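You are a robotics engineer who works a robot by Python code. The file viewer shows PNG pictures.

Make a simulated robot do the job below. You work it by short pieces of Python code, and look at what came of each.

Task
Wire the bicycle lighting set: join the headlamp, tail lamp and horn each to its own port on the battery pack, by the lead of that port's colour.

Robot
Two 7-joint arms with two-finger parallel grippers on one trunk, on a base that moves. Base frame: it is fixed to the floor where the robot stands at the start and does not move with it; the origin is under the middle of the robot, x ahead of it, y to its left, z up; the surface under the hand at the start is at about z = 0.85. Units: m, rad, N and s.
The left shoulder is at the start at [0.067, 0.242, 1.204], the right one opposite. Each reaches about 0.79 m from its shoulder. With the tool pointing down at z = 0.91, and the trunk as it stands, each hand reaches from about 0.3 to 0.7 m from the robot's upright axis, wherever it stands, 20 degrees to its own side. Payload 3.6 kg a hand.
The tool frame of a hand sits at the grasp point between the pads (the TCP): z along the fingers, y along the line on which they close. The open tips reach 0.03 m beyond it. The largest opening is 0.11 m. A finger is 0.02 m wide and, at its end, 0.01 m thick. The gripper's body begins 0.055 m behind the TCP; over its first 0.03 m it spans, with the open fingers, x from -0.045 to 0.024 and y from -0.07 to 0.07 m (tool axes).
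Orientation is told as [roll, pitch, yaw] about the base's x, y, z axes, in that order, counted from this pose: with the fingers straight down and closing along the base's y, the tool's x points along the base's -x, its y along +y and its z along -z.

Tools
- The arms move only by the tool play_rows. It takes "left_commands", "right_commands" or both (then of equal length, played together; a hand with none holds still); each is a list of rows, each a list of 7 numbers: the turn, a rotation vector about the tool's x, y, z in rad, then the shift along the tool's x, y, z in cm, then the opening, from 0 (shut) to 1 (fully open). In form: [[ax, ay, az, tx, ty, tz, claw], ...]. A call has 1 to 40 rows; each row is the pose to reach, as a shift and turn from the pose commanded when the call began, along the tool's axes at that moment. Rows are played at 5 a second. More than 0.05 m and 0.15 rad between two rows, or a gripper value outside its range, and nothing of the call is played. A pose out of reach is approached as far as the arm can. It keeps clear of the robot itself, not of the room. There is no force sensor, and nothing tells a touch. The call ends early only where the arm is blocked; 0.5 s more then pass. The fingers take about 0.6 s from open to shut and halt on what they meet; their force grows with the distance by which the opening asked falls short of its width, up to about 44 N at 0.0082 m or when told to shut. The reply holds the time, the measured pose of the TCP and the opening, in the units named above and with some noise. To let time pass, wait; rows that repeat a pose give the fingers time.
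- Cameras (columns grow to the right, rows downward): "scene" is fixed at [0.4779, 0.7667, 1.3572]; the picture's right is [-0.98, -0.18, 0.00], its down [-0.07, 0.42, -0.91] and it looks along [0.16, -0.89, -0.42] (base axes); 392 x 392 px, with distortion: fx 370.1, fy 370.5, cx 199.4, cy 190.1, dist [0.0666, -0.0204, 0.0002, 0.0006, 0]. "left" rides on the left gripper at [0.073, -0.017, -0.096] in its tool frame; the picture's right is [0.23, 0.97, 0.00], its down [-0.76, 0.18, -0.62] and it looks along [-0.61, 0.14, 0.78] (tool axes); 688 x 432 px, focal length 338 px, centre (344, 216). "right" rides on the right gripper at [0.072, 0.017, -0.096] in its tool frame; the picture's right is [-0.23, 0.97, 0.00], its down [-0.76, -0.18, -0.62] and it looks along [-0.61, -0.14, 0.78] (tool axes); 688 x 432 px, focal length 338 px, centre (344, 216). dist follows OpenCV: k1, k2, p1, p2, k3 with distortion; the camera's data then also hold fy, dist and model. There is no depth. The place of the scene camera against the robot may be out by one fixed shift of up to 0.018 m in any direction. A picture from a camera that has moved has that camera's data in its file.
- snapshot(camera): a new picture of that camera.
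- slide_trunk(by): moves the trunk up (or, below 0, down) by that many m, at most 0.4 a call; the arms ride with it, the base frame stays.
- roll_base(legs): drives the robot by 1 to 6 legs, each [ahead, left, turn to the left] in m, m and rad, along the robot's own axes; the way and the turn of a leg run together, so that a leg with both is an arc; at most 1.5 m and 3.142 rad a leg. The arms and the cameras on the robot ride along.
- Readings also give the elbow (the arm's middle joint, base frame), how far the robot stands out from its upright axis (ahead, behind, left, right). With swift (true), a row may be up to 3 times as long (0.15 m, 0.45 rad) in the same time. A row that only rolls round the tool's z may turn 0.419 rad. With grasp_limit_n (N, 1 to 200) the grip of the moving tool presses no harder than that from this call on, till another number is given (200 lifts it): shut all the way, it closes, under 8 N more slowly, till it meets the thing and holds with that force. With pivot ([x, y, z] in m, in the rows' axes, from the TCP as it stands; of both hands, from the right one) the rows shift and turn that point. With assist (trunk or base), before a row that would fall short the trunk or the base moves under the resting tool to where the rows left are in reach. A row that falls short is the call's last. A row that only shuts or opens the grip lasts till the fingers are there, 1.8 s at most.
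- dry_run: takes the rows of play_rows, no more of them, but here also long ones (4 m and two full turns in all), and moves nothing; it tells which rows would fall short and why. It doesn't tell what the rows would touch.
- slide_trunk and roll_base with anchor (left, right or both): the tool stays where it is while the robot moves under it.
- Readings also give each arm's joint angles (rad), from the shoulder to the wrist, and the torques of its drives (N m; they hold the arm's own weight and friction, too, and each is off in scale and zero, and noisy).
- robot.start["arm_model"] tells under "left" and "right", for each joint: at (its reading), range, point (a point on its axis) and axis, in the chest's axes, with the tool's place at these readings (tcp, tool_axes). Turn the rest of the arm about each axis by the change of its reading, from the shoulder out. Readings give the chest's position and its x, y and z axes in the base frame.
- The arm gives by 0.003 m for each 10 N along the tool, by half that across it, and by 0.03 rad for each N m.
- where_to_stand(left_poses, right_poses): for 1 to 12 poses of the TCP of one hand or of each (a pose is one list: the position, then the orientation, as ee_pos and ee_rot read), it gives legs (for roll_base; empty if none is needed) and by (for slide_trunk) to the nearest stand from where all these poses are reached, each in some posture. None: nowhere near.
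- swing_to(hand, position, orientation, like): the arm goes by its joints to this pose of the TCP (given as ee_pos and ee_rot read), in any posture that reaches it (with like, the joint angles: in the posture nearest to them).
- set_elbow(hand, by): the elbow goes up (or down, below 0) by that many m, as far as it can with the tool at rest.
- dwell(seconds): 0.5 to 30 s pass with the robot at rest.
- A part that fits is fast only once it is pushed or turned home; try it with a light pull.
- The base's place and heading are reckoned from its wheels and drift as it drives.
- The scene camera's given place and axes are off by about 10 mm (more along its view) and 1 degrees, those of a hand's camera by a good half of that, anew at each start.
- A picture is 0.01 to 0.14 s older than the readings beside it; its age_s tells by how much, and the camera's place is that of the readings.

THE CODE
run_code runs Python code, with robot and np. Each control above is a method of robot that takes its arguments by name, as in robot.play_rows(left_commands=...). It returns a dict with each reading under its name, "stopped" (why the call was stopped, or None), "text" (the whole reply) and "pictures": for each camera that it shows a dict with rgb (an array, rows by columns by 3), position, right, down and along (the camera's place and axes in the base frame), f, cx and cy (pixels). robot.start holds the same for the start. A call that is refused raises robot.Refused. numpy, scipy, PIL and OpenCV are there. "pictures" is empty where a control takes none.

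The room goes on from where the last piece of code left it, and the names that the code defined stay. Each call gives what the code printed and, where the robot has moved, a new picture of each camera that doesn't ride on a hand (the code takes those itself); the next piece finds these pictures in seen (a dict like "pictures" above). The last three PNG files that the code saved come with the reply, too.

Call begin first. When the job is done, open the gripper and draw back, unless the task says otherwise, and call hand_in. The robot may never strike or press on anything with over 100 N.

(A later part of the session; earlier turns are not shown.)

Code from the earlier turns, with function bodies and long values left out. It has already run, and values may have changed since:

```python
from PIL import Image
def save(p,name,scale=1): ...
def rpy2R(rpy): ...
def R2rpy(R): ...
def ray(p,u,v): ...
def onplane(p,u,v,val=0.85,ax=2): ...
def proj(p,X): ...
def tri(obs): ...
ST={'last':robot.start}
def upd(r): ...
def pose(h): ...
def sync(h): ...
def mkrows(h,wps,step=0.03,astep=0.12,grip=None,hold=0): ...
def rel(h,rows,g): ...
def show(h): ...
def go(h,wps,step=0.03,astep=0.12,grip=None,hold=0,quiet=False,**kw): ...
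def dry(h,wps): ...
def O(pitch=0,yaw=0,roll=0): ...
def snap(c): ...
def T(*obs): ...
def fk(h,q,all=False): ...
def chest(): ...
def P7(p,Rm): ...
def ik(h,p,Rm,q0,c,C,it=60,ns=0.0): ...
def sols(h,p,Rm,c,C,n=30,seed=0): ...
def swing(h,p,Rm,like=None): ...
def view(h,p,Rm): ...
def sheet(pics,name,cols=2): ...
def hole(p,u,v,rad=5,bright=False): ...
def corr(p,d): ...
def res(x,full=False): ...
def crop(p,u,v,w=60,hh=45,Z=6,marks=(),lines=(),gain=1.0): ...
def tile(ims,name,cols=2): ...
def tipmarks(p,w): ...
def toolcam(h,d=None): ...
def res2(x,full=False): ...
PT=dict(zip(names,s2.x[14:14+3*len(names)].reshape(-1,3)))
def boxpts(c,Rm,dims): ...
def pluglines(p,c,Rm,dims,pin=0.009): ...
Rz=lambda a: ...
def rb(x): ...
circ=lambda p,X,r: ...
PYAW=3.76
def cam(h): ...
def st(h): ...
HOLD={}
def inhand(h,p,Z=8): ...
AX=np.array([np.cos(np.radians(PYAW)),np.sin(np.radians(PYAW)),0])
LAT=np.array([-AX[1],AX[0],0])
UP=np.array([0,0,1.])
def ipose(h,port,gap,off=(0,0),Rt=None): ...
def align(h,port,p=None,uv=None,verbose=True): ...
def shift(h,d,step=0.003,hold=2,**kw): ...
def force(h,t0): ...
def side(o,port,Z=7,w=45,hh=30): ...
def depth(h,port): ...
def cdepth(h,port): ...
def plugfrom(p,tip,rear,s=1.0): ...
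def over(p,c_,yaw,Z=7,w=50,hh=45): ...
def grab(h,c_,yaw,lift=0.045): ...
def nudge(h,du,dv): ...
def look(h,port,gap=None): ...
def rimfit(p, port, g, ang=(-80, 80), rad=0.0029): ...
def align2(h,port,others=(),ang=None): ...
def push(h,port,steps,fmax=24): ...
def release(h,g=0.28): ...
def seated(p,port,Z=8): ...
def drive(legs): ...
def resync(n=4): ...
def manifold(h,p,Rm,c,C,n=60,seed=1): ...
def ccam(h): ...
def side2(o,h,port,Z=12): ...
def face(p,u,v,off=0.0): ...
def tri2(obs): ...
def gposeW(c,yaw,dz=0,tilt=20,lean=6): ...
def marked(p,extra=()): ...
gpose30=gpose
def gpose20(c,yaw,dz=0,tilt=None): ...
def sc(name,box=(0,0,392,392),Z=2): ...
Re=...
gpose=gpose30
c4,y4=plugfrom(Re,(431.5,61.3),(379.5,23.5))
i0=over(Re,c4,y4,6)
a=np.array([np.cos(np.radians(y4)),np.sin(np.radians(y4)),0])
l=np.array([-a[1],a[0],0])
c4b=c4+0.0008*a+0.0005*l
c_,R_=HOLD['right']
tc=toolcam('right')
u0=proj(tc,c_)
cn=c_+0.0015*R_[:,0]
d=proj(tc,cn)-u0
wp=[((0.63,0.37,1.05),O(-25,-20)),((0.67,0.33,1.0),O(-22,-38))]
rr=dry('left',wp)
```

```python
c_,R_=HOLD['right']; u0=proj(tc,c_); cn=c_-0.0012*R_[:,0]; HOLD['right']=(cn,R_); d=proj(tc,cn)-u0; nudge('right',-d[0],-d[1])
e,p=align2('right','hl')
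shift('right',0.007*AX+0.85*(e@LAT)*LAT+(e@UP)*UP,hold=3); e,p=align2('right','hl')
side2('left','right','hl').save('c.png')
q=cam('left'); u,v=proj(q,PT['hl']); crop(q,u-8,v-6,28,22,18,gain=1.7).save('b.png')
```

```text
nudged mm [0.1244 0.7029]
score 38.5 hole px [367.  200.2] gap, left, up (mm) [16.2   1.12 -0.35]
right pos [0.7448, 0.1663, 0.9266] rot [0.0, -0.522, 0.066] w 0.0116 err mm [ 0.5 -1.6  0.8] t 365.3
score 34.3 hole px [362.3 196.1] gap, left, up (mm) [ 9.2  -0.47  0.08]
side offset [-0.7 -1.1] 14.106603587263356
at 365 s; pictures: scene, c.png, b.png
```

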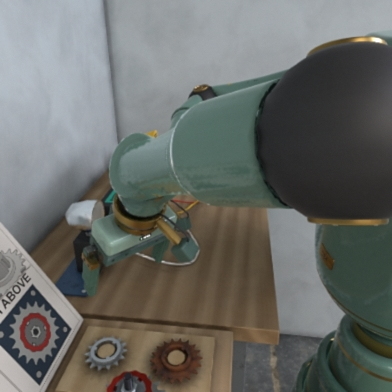

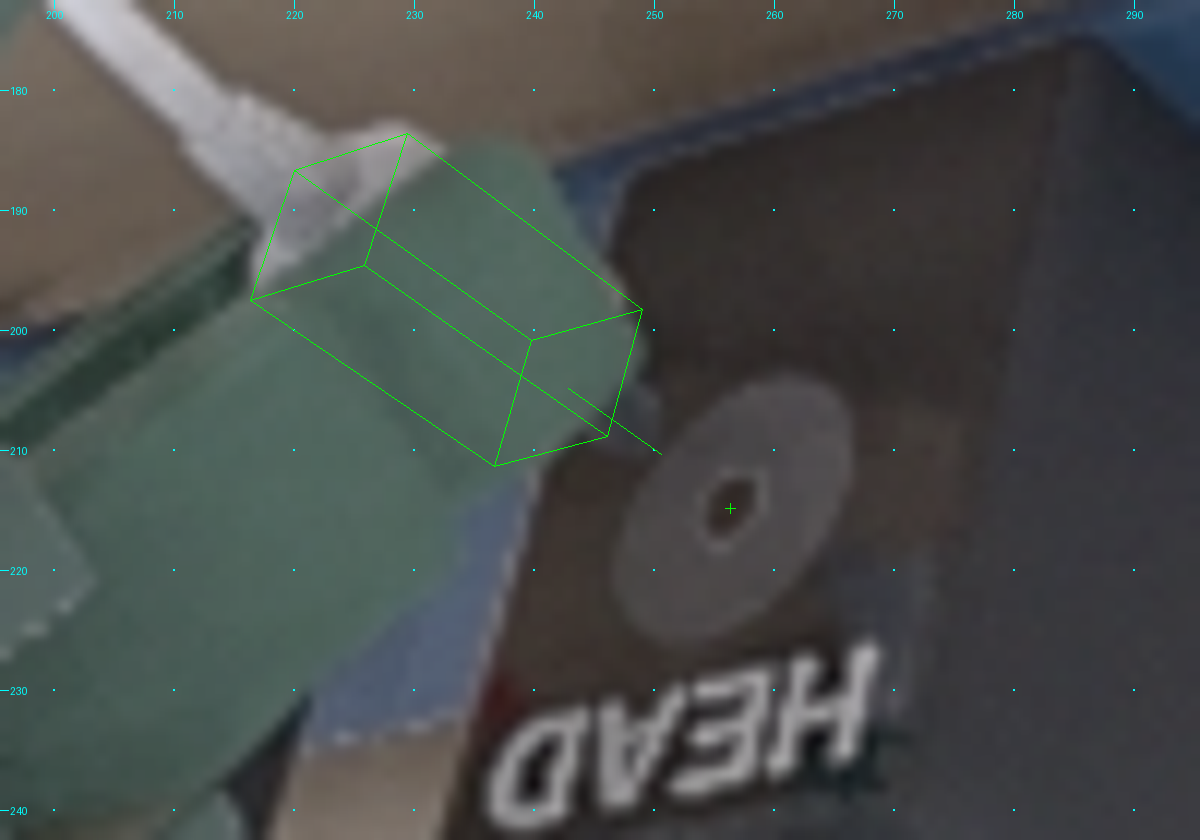

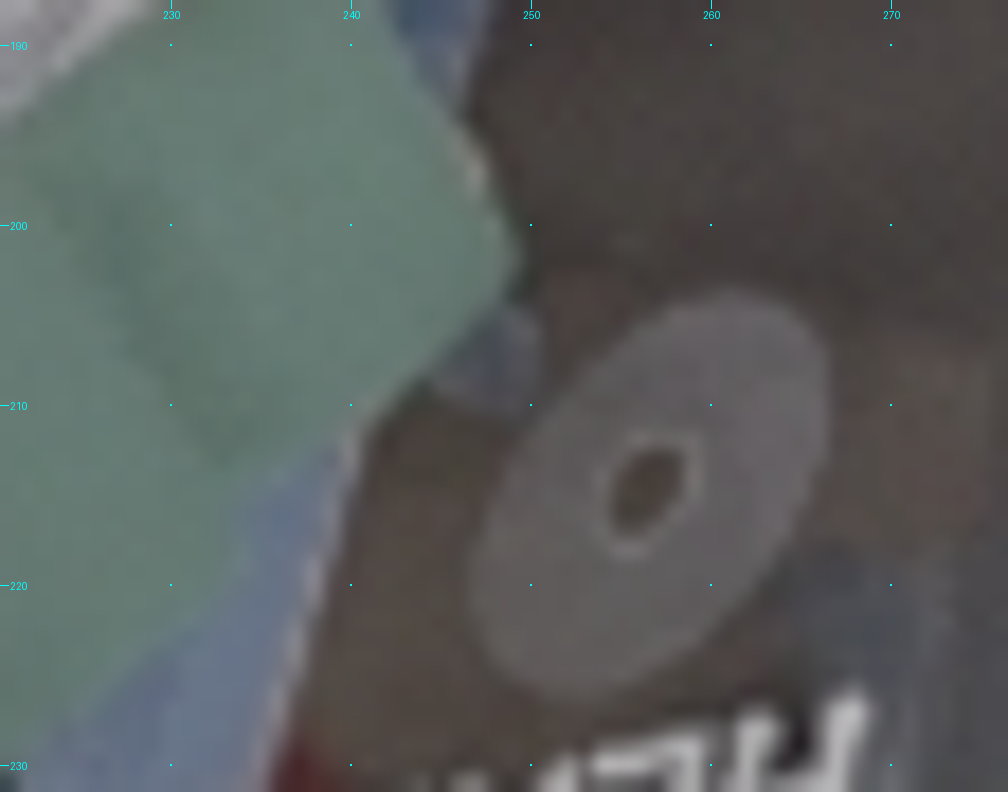

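```python
shift('right',0.0062*AX-0.0003*LAT+0.0003*UP,hold=3); ims=[side('left','hl')]
T0=np.array(ST['last']['right_joint torques'])
push('right','hl',[0.004,0.003,0.003],15); ims.append(side('left','hl'))
if depth('right','hl')>2: push('right','hl',[0.002]*7,22)
ims.append(side('left','hl')); ims.append(inhand('right',cam('right'),5)); tile(ims,'a.png')
```

```text
right pos [0.7503, 0.1669, 0.9271] rot [0.0, -0.522, 0.066] w 0.0116 err mm [-0.2 -1.1  1. ] t 366.6
cmd 1.0 is 0.6 lat/up [1.3 0.8] F [-0.4  0.   0.4]
cmd 4.0 is 3.4 lat/up [-0.2  1.8] F [3.4 2.9 0.2]
cmd 7.0 is 3.9 lat/up [-0.6  0.9] F [ 6.7  4.4 -2.1]
cmd 9.0 is 4.9 lat/up [-0.4 -0.2] F [ 8.2  2.7 -1.7]
cmd 11.0 is 5.5 lat/up [0.1 1.1] F [10.   2.5 -1.3]
cmd 13.0 is 7.5 lat/up [0.5 1.8] F [12.1  3.3 -1.3]
cmd 15.0 is 10.4 lat/up [0.  0.5] F [ 9.5  4.7 -1.2]
cmd 17.0 is 9.5 lat/up [0.1 1.8] F [12.9  6.3 -1.6]
cmd 19.0 is 9.5 lat/up [0.2 1.8] F [17.3  5.5 -1.2]
cmd 21.0 is 9.5 lat/up [0.3 1.7] F [23.3  8.7 -2.3]
at 376 s; pictures: scene, a.png
```

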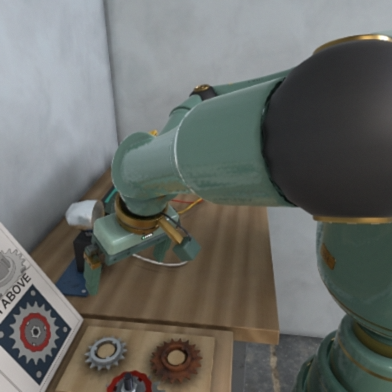

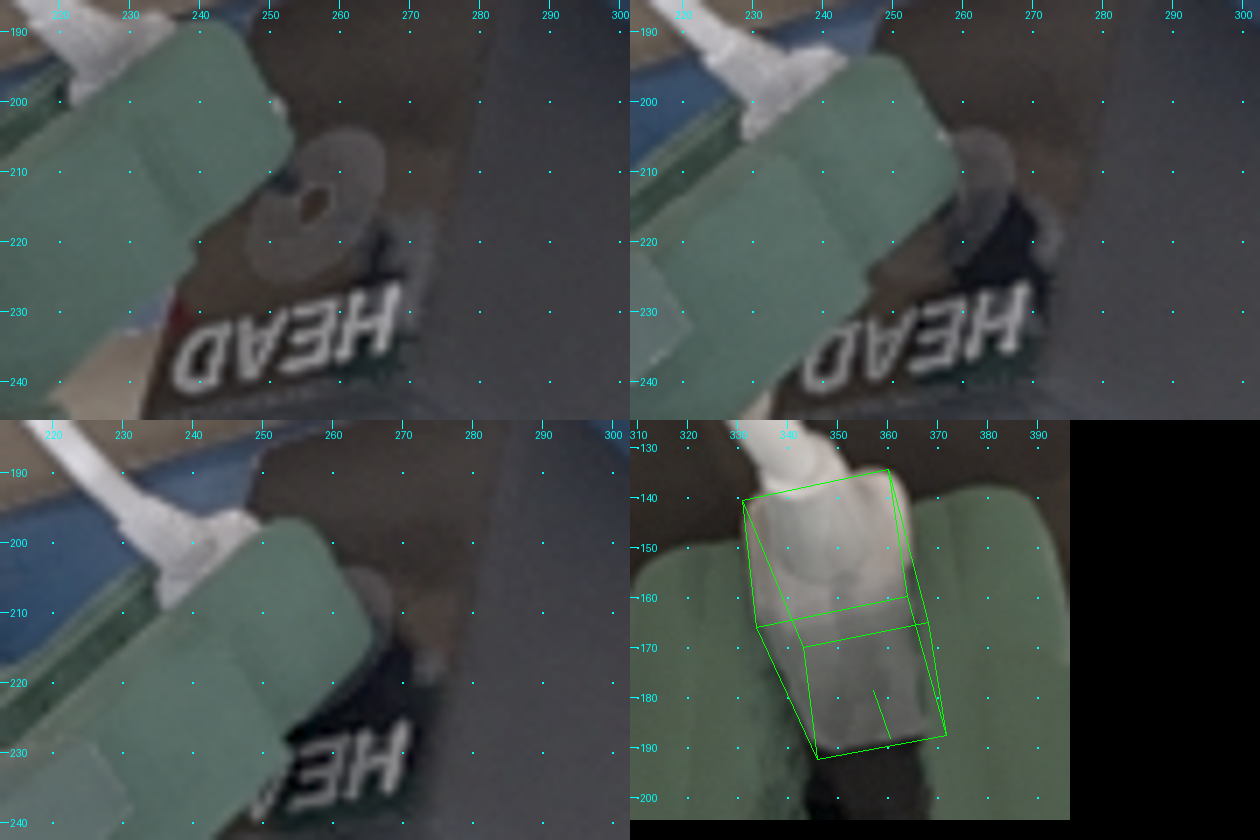

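```python
push('right','hl',[-0.008,-0.003,-0.002,0.009,-0.005])
release('right')
q=cam('left'); seated(q,'hl',10).save('c.png')
go('left',[((0.62,0.37,1.06),O(-22,-15)),((0.55,0.42,1.18),O(-20,15))])
wp=[((0.74,0.14,1.06),O(-15,4)),((0.84,0.13,1.07),O(0,4)),((0.84,-0.04,1.06),O(0,4)),((0.84,-0.27,1.07),O(0,-5))]
rr=dry('right',wp); FV=[]
if 'every row' in rr['text']:
    go('right',wp[:1],grip=1.0)
    for w in wp[1:]:
        go('right',[w],hold=3); FV.append(cam('right')); st('right')
    tile([Image.fromarray(p['rgb']) for p in FV],'a.png')
```

```text
cmd 13.0 is 9.4 lat/up [0.4 1.8] F [ 3.   1.3 -0.7]
cmd 10.0 is 9.5 lat/up [0.1 1.9] F [-1.   2.  -2.8]
cmd 8.0 is 10.2 lat/up [-0.4  1.8] F [-4.8  0.6 -1.4]
cmd 17.0 is 10.2 lat/up [-0.5  1.6] F [11.4  3.9 -1.2]
cmd 12.0 is 10.2 lat/up [-0.4  1.7] F [ 3.6  2.7 -1.8]
right pos [0.7657, 0.1688, 0.9258] rot [-0.001, -0.52, 0.066] w 0.0309 err mm [ 0.2 -0.2 -0.3] t 384.0
right pos [0.7342, 0.1668, 0.9711] rot [-0.001, -0.52, 0.066] w 0.0309 err mm [-1.4 -0.2 -0. ] t 385.7
left pos [0.5488, 0.4189, 1.1788] rot [-0.006, -0.351, 0.267] w 0.1103 err mm [-1.2 -1.1 -1.2] t 388.0
every row is in reach
right pos [0.7403, 0.1409, 1.0623] rot [-0.003, -0.26, 0.071] w 0.1099 err mm [0.3 0.9 2.3] t 389.3
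right pos [0.8358, 0.1299, 1.0692] rot [-0.004, -0.002, 0.074] w 0.1099 err mm [-4.2 -0.1 -0.8] t 391.0
right elbow [0.6359, -0.077, 1.2317] q [1.712, 0.304, -1.468, 0.949, 2.217, -2.063, 1.525] chest [0.2416, 0.1379, 1.2228]
right pos [0.8399, -0.04, 1.0577] rot [-0.004, -0.003, 0.074] w 0.1099 err mm [-0.1  0.  -2.3] t 393.0
right elbow [0.6111, -0.2167, 1.2193] q [1.662, 0.759, -1.429, 1.262, 2.211, -2.073, 1.384] chest [0.2416, 0.1377, 1.2228]
right pos [0.8401, -0.2703, 1.0693] rot [-0.003, 0.002, -0.088] w 0.1099 err mm [ 0.1 -0.3 -0.7] t 395.3
right elbow [0.5521, -0.2997, 1.2201] q [1.641, 1.087, -1.344, 1.054, 2.196, -2.136, 1.04] chest [0.2417, 0.1378, 1.2227]
at 395 s; pictures: scene, c.png, a.png
```

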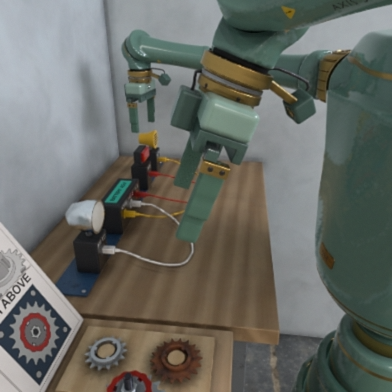

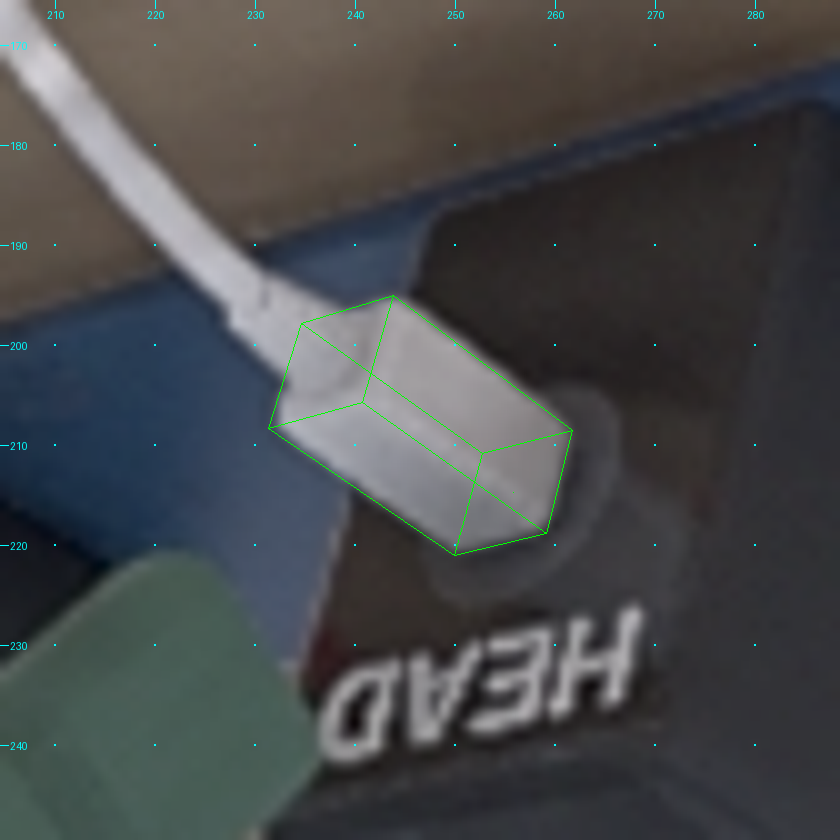

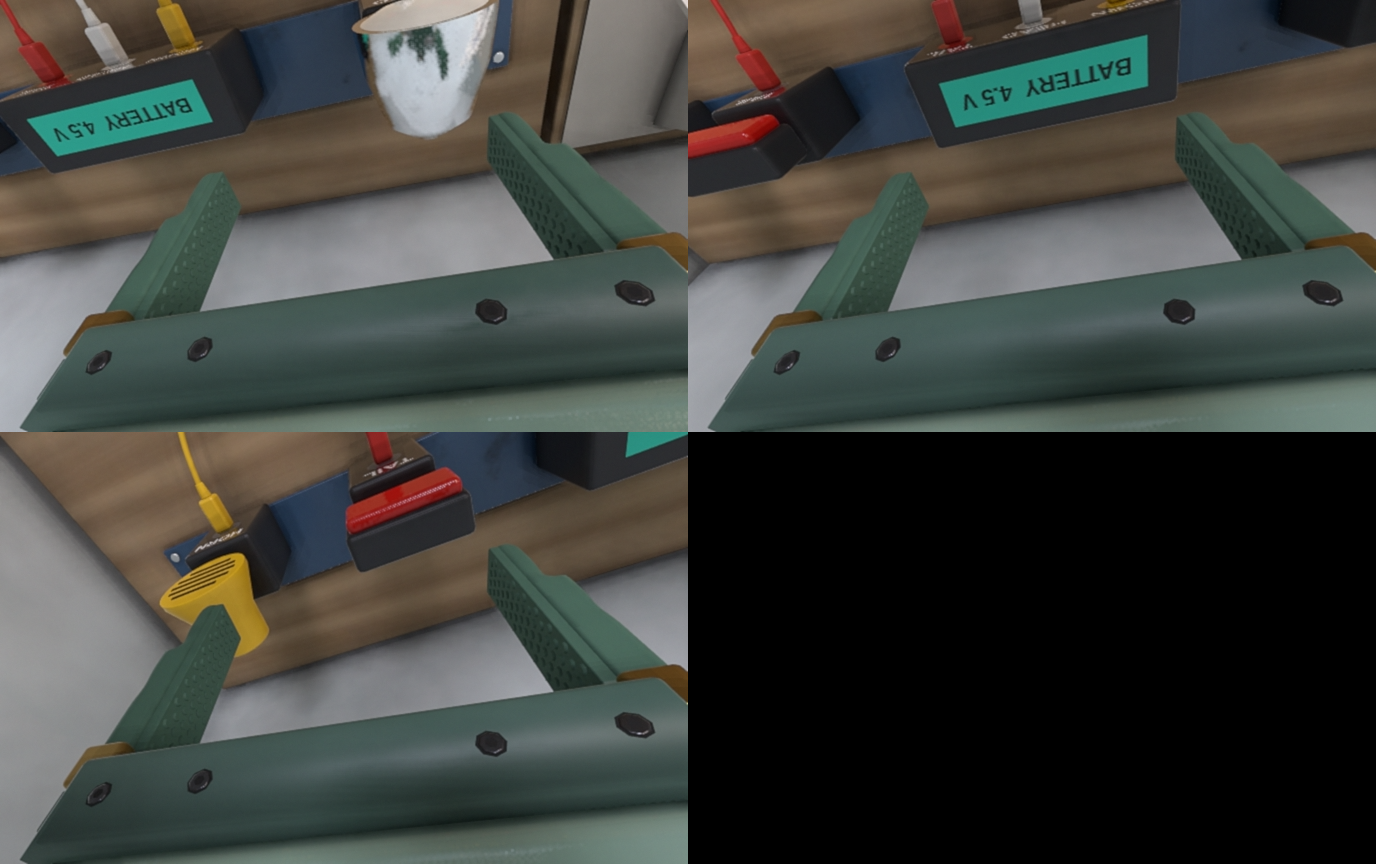

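```python
wp=[((0.75,-0.18,1.15),O(-10,0)),((0.66,-0.10,1.20),O(-5,10))]
rr=dry('right',wp)
if 'every row' in rr['text']: go('right',wp)
wl=[((0.52,0.48,1.12),O(-10,25))]
rr=dry('left',wl)
if 'every row' in rr['text']: go('left',wl)
upd(robot.dwell(seconds=5))
p=cam('right'); Image.fromarray(p['rgb'][::-1,::-1]).resize((1376,864),Image.LANCZOS).save('a.png')
tile([seated(p,k,5) for k in('hl','bo','bh','bt','tl','hn')],'b.png',3)
sc('s',Z=3).save('c.png'); show('left');show('right')
```

```text
every row is in reach
right pos [0.6599, -0.1011, 1.1991] rot [-0.007, -0.088, 0.177] w 0.1099 err mm [-0.1 -1.1 -0.9] t 398.0
every row is in reach
left pos [0.5203, 0.4792, 1.12] rot [-0.003, -0.179, 0.432] w 0.1103 err mm [ 0.3 -0.8  0. ] t 399.0
left pos [0.52, 0.4787, 1.1201] rot [0.0, -0.179, 0.431] w 0.1103 err mm [ 0.  -1.3  0.1] t 404.0
right pos [0.6595, -0.1003, 1.2011] rot [-0.004, -0.085, 0.175] w 0.1099 err mm [-0.5 -0.3  1.1] t 404.0
at 404 s; pictures: scene, a.png, b.png, c.png
```

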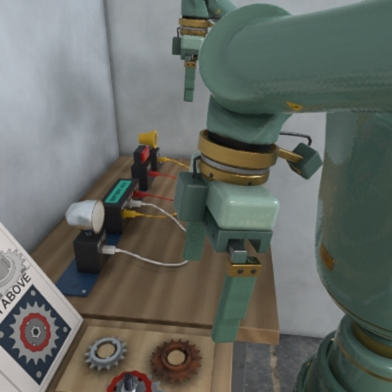

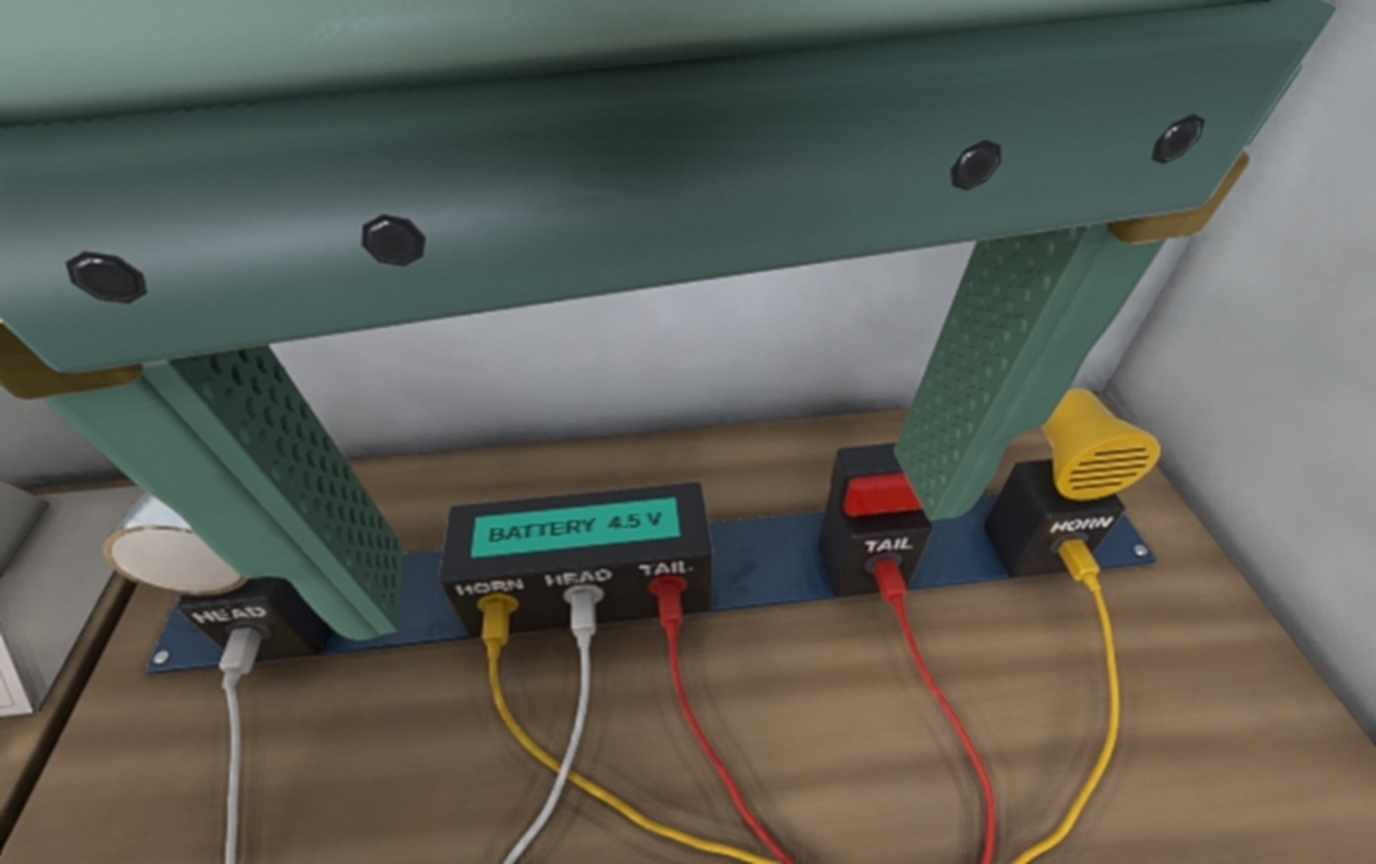

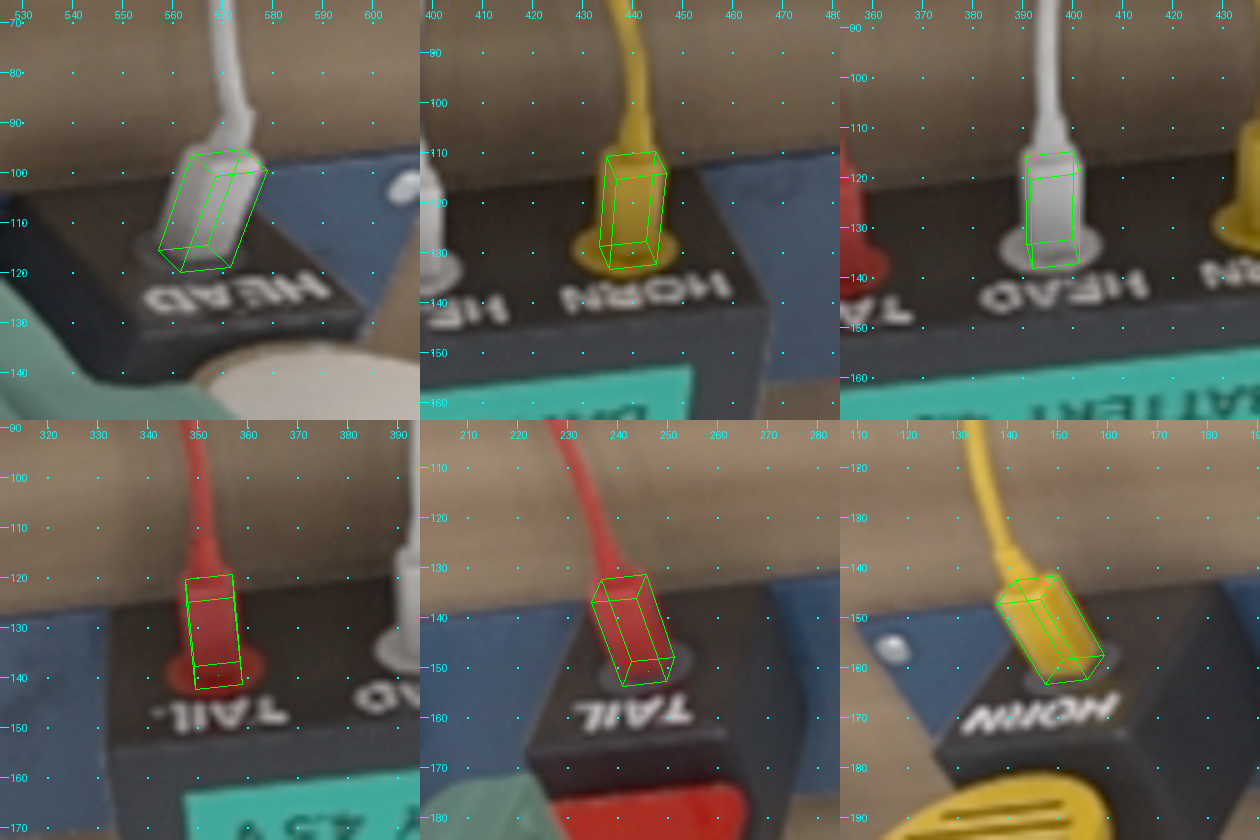

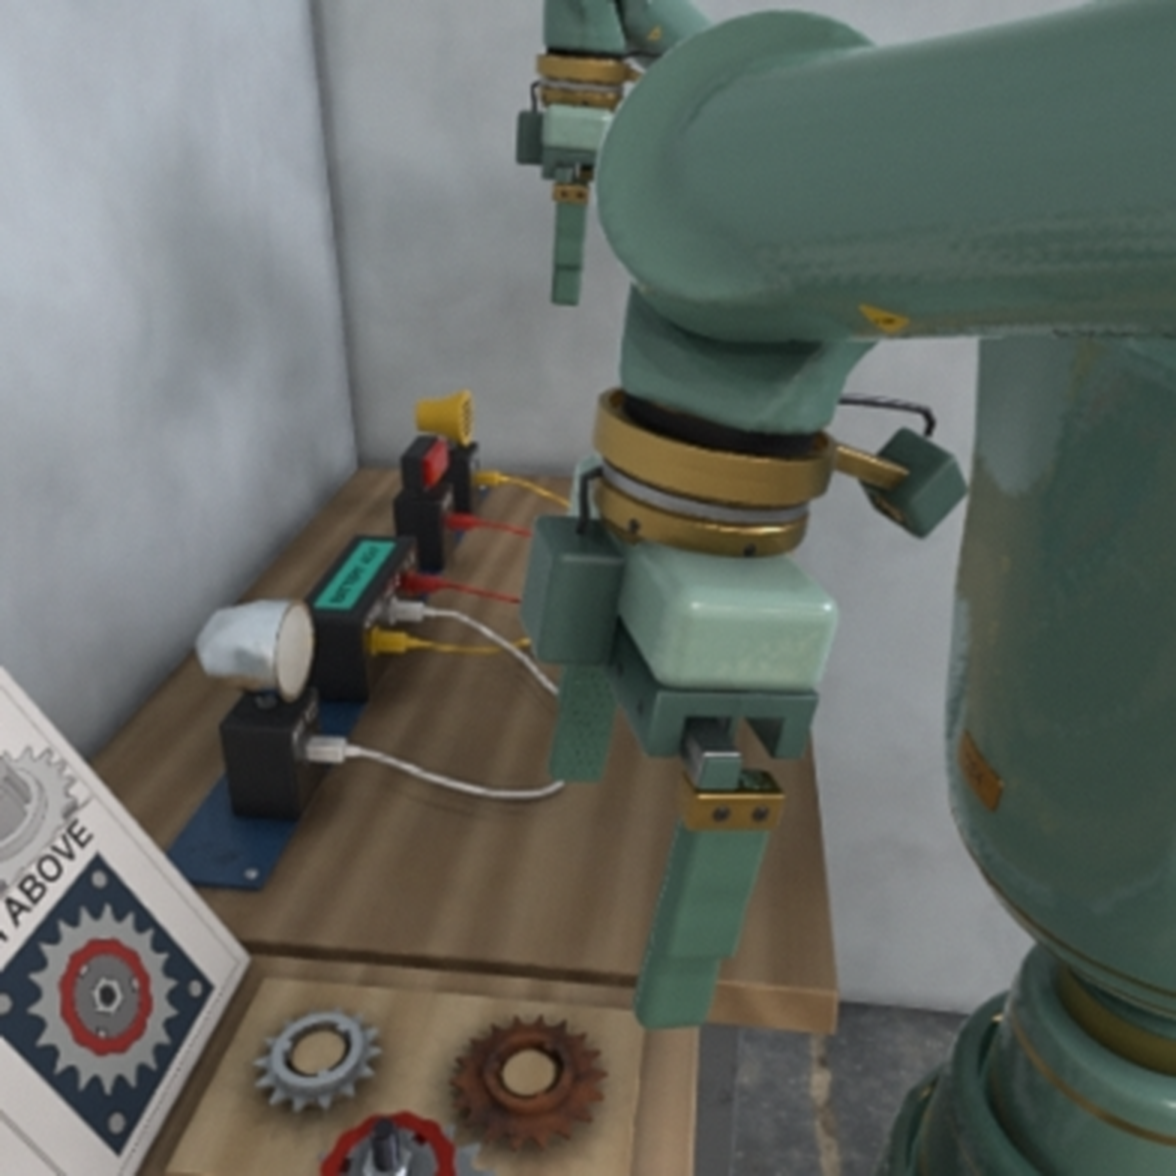

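Request:
hand_in()

```text
Handed in.
```

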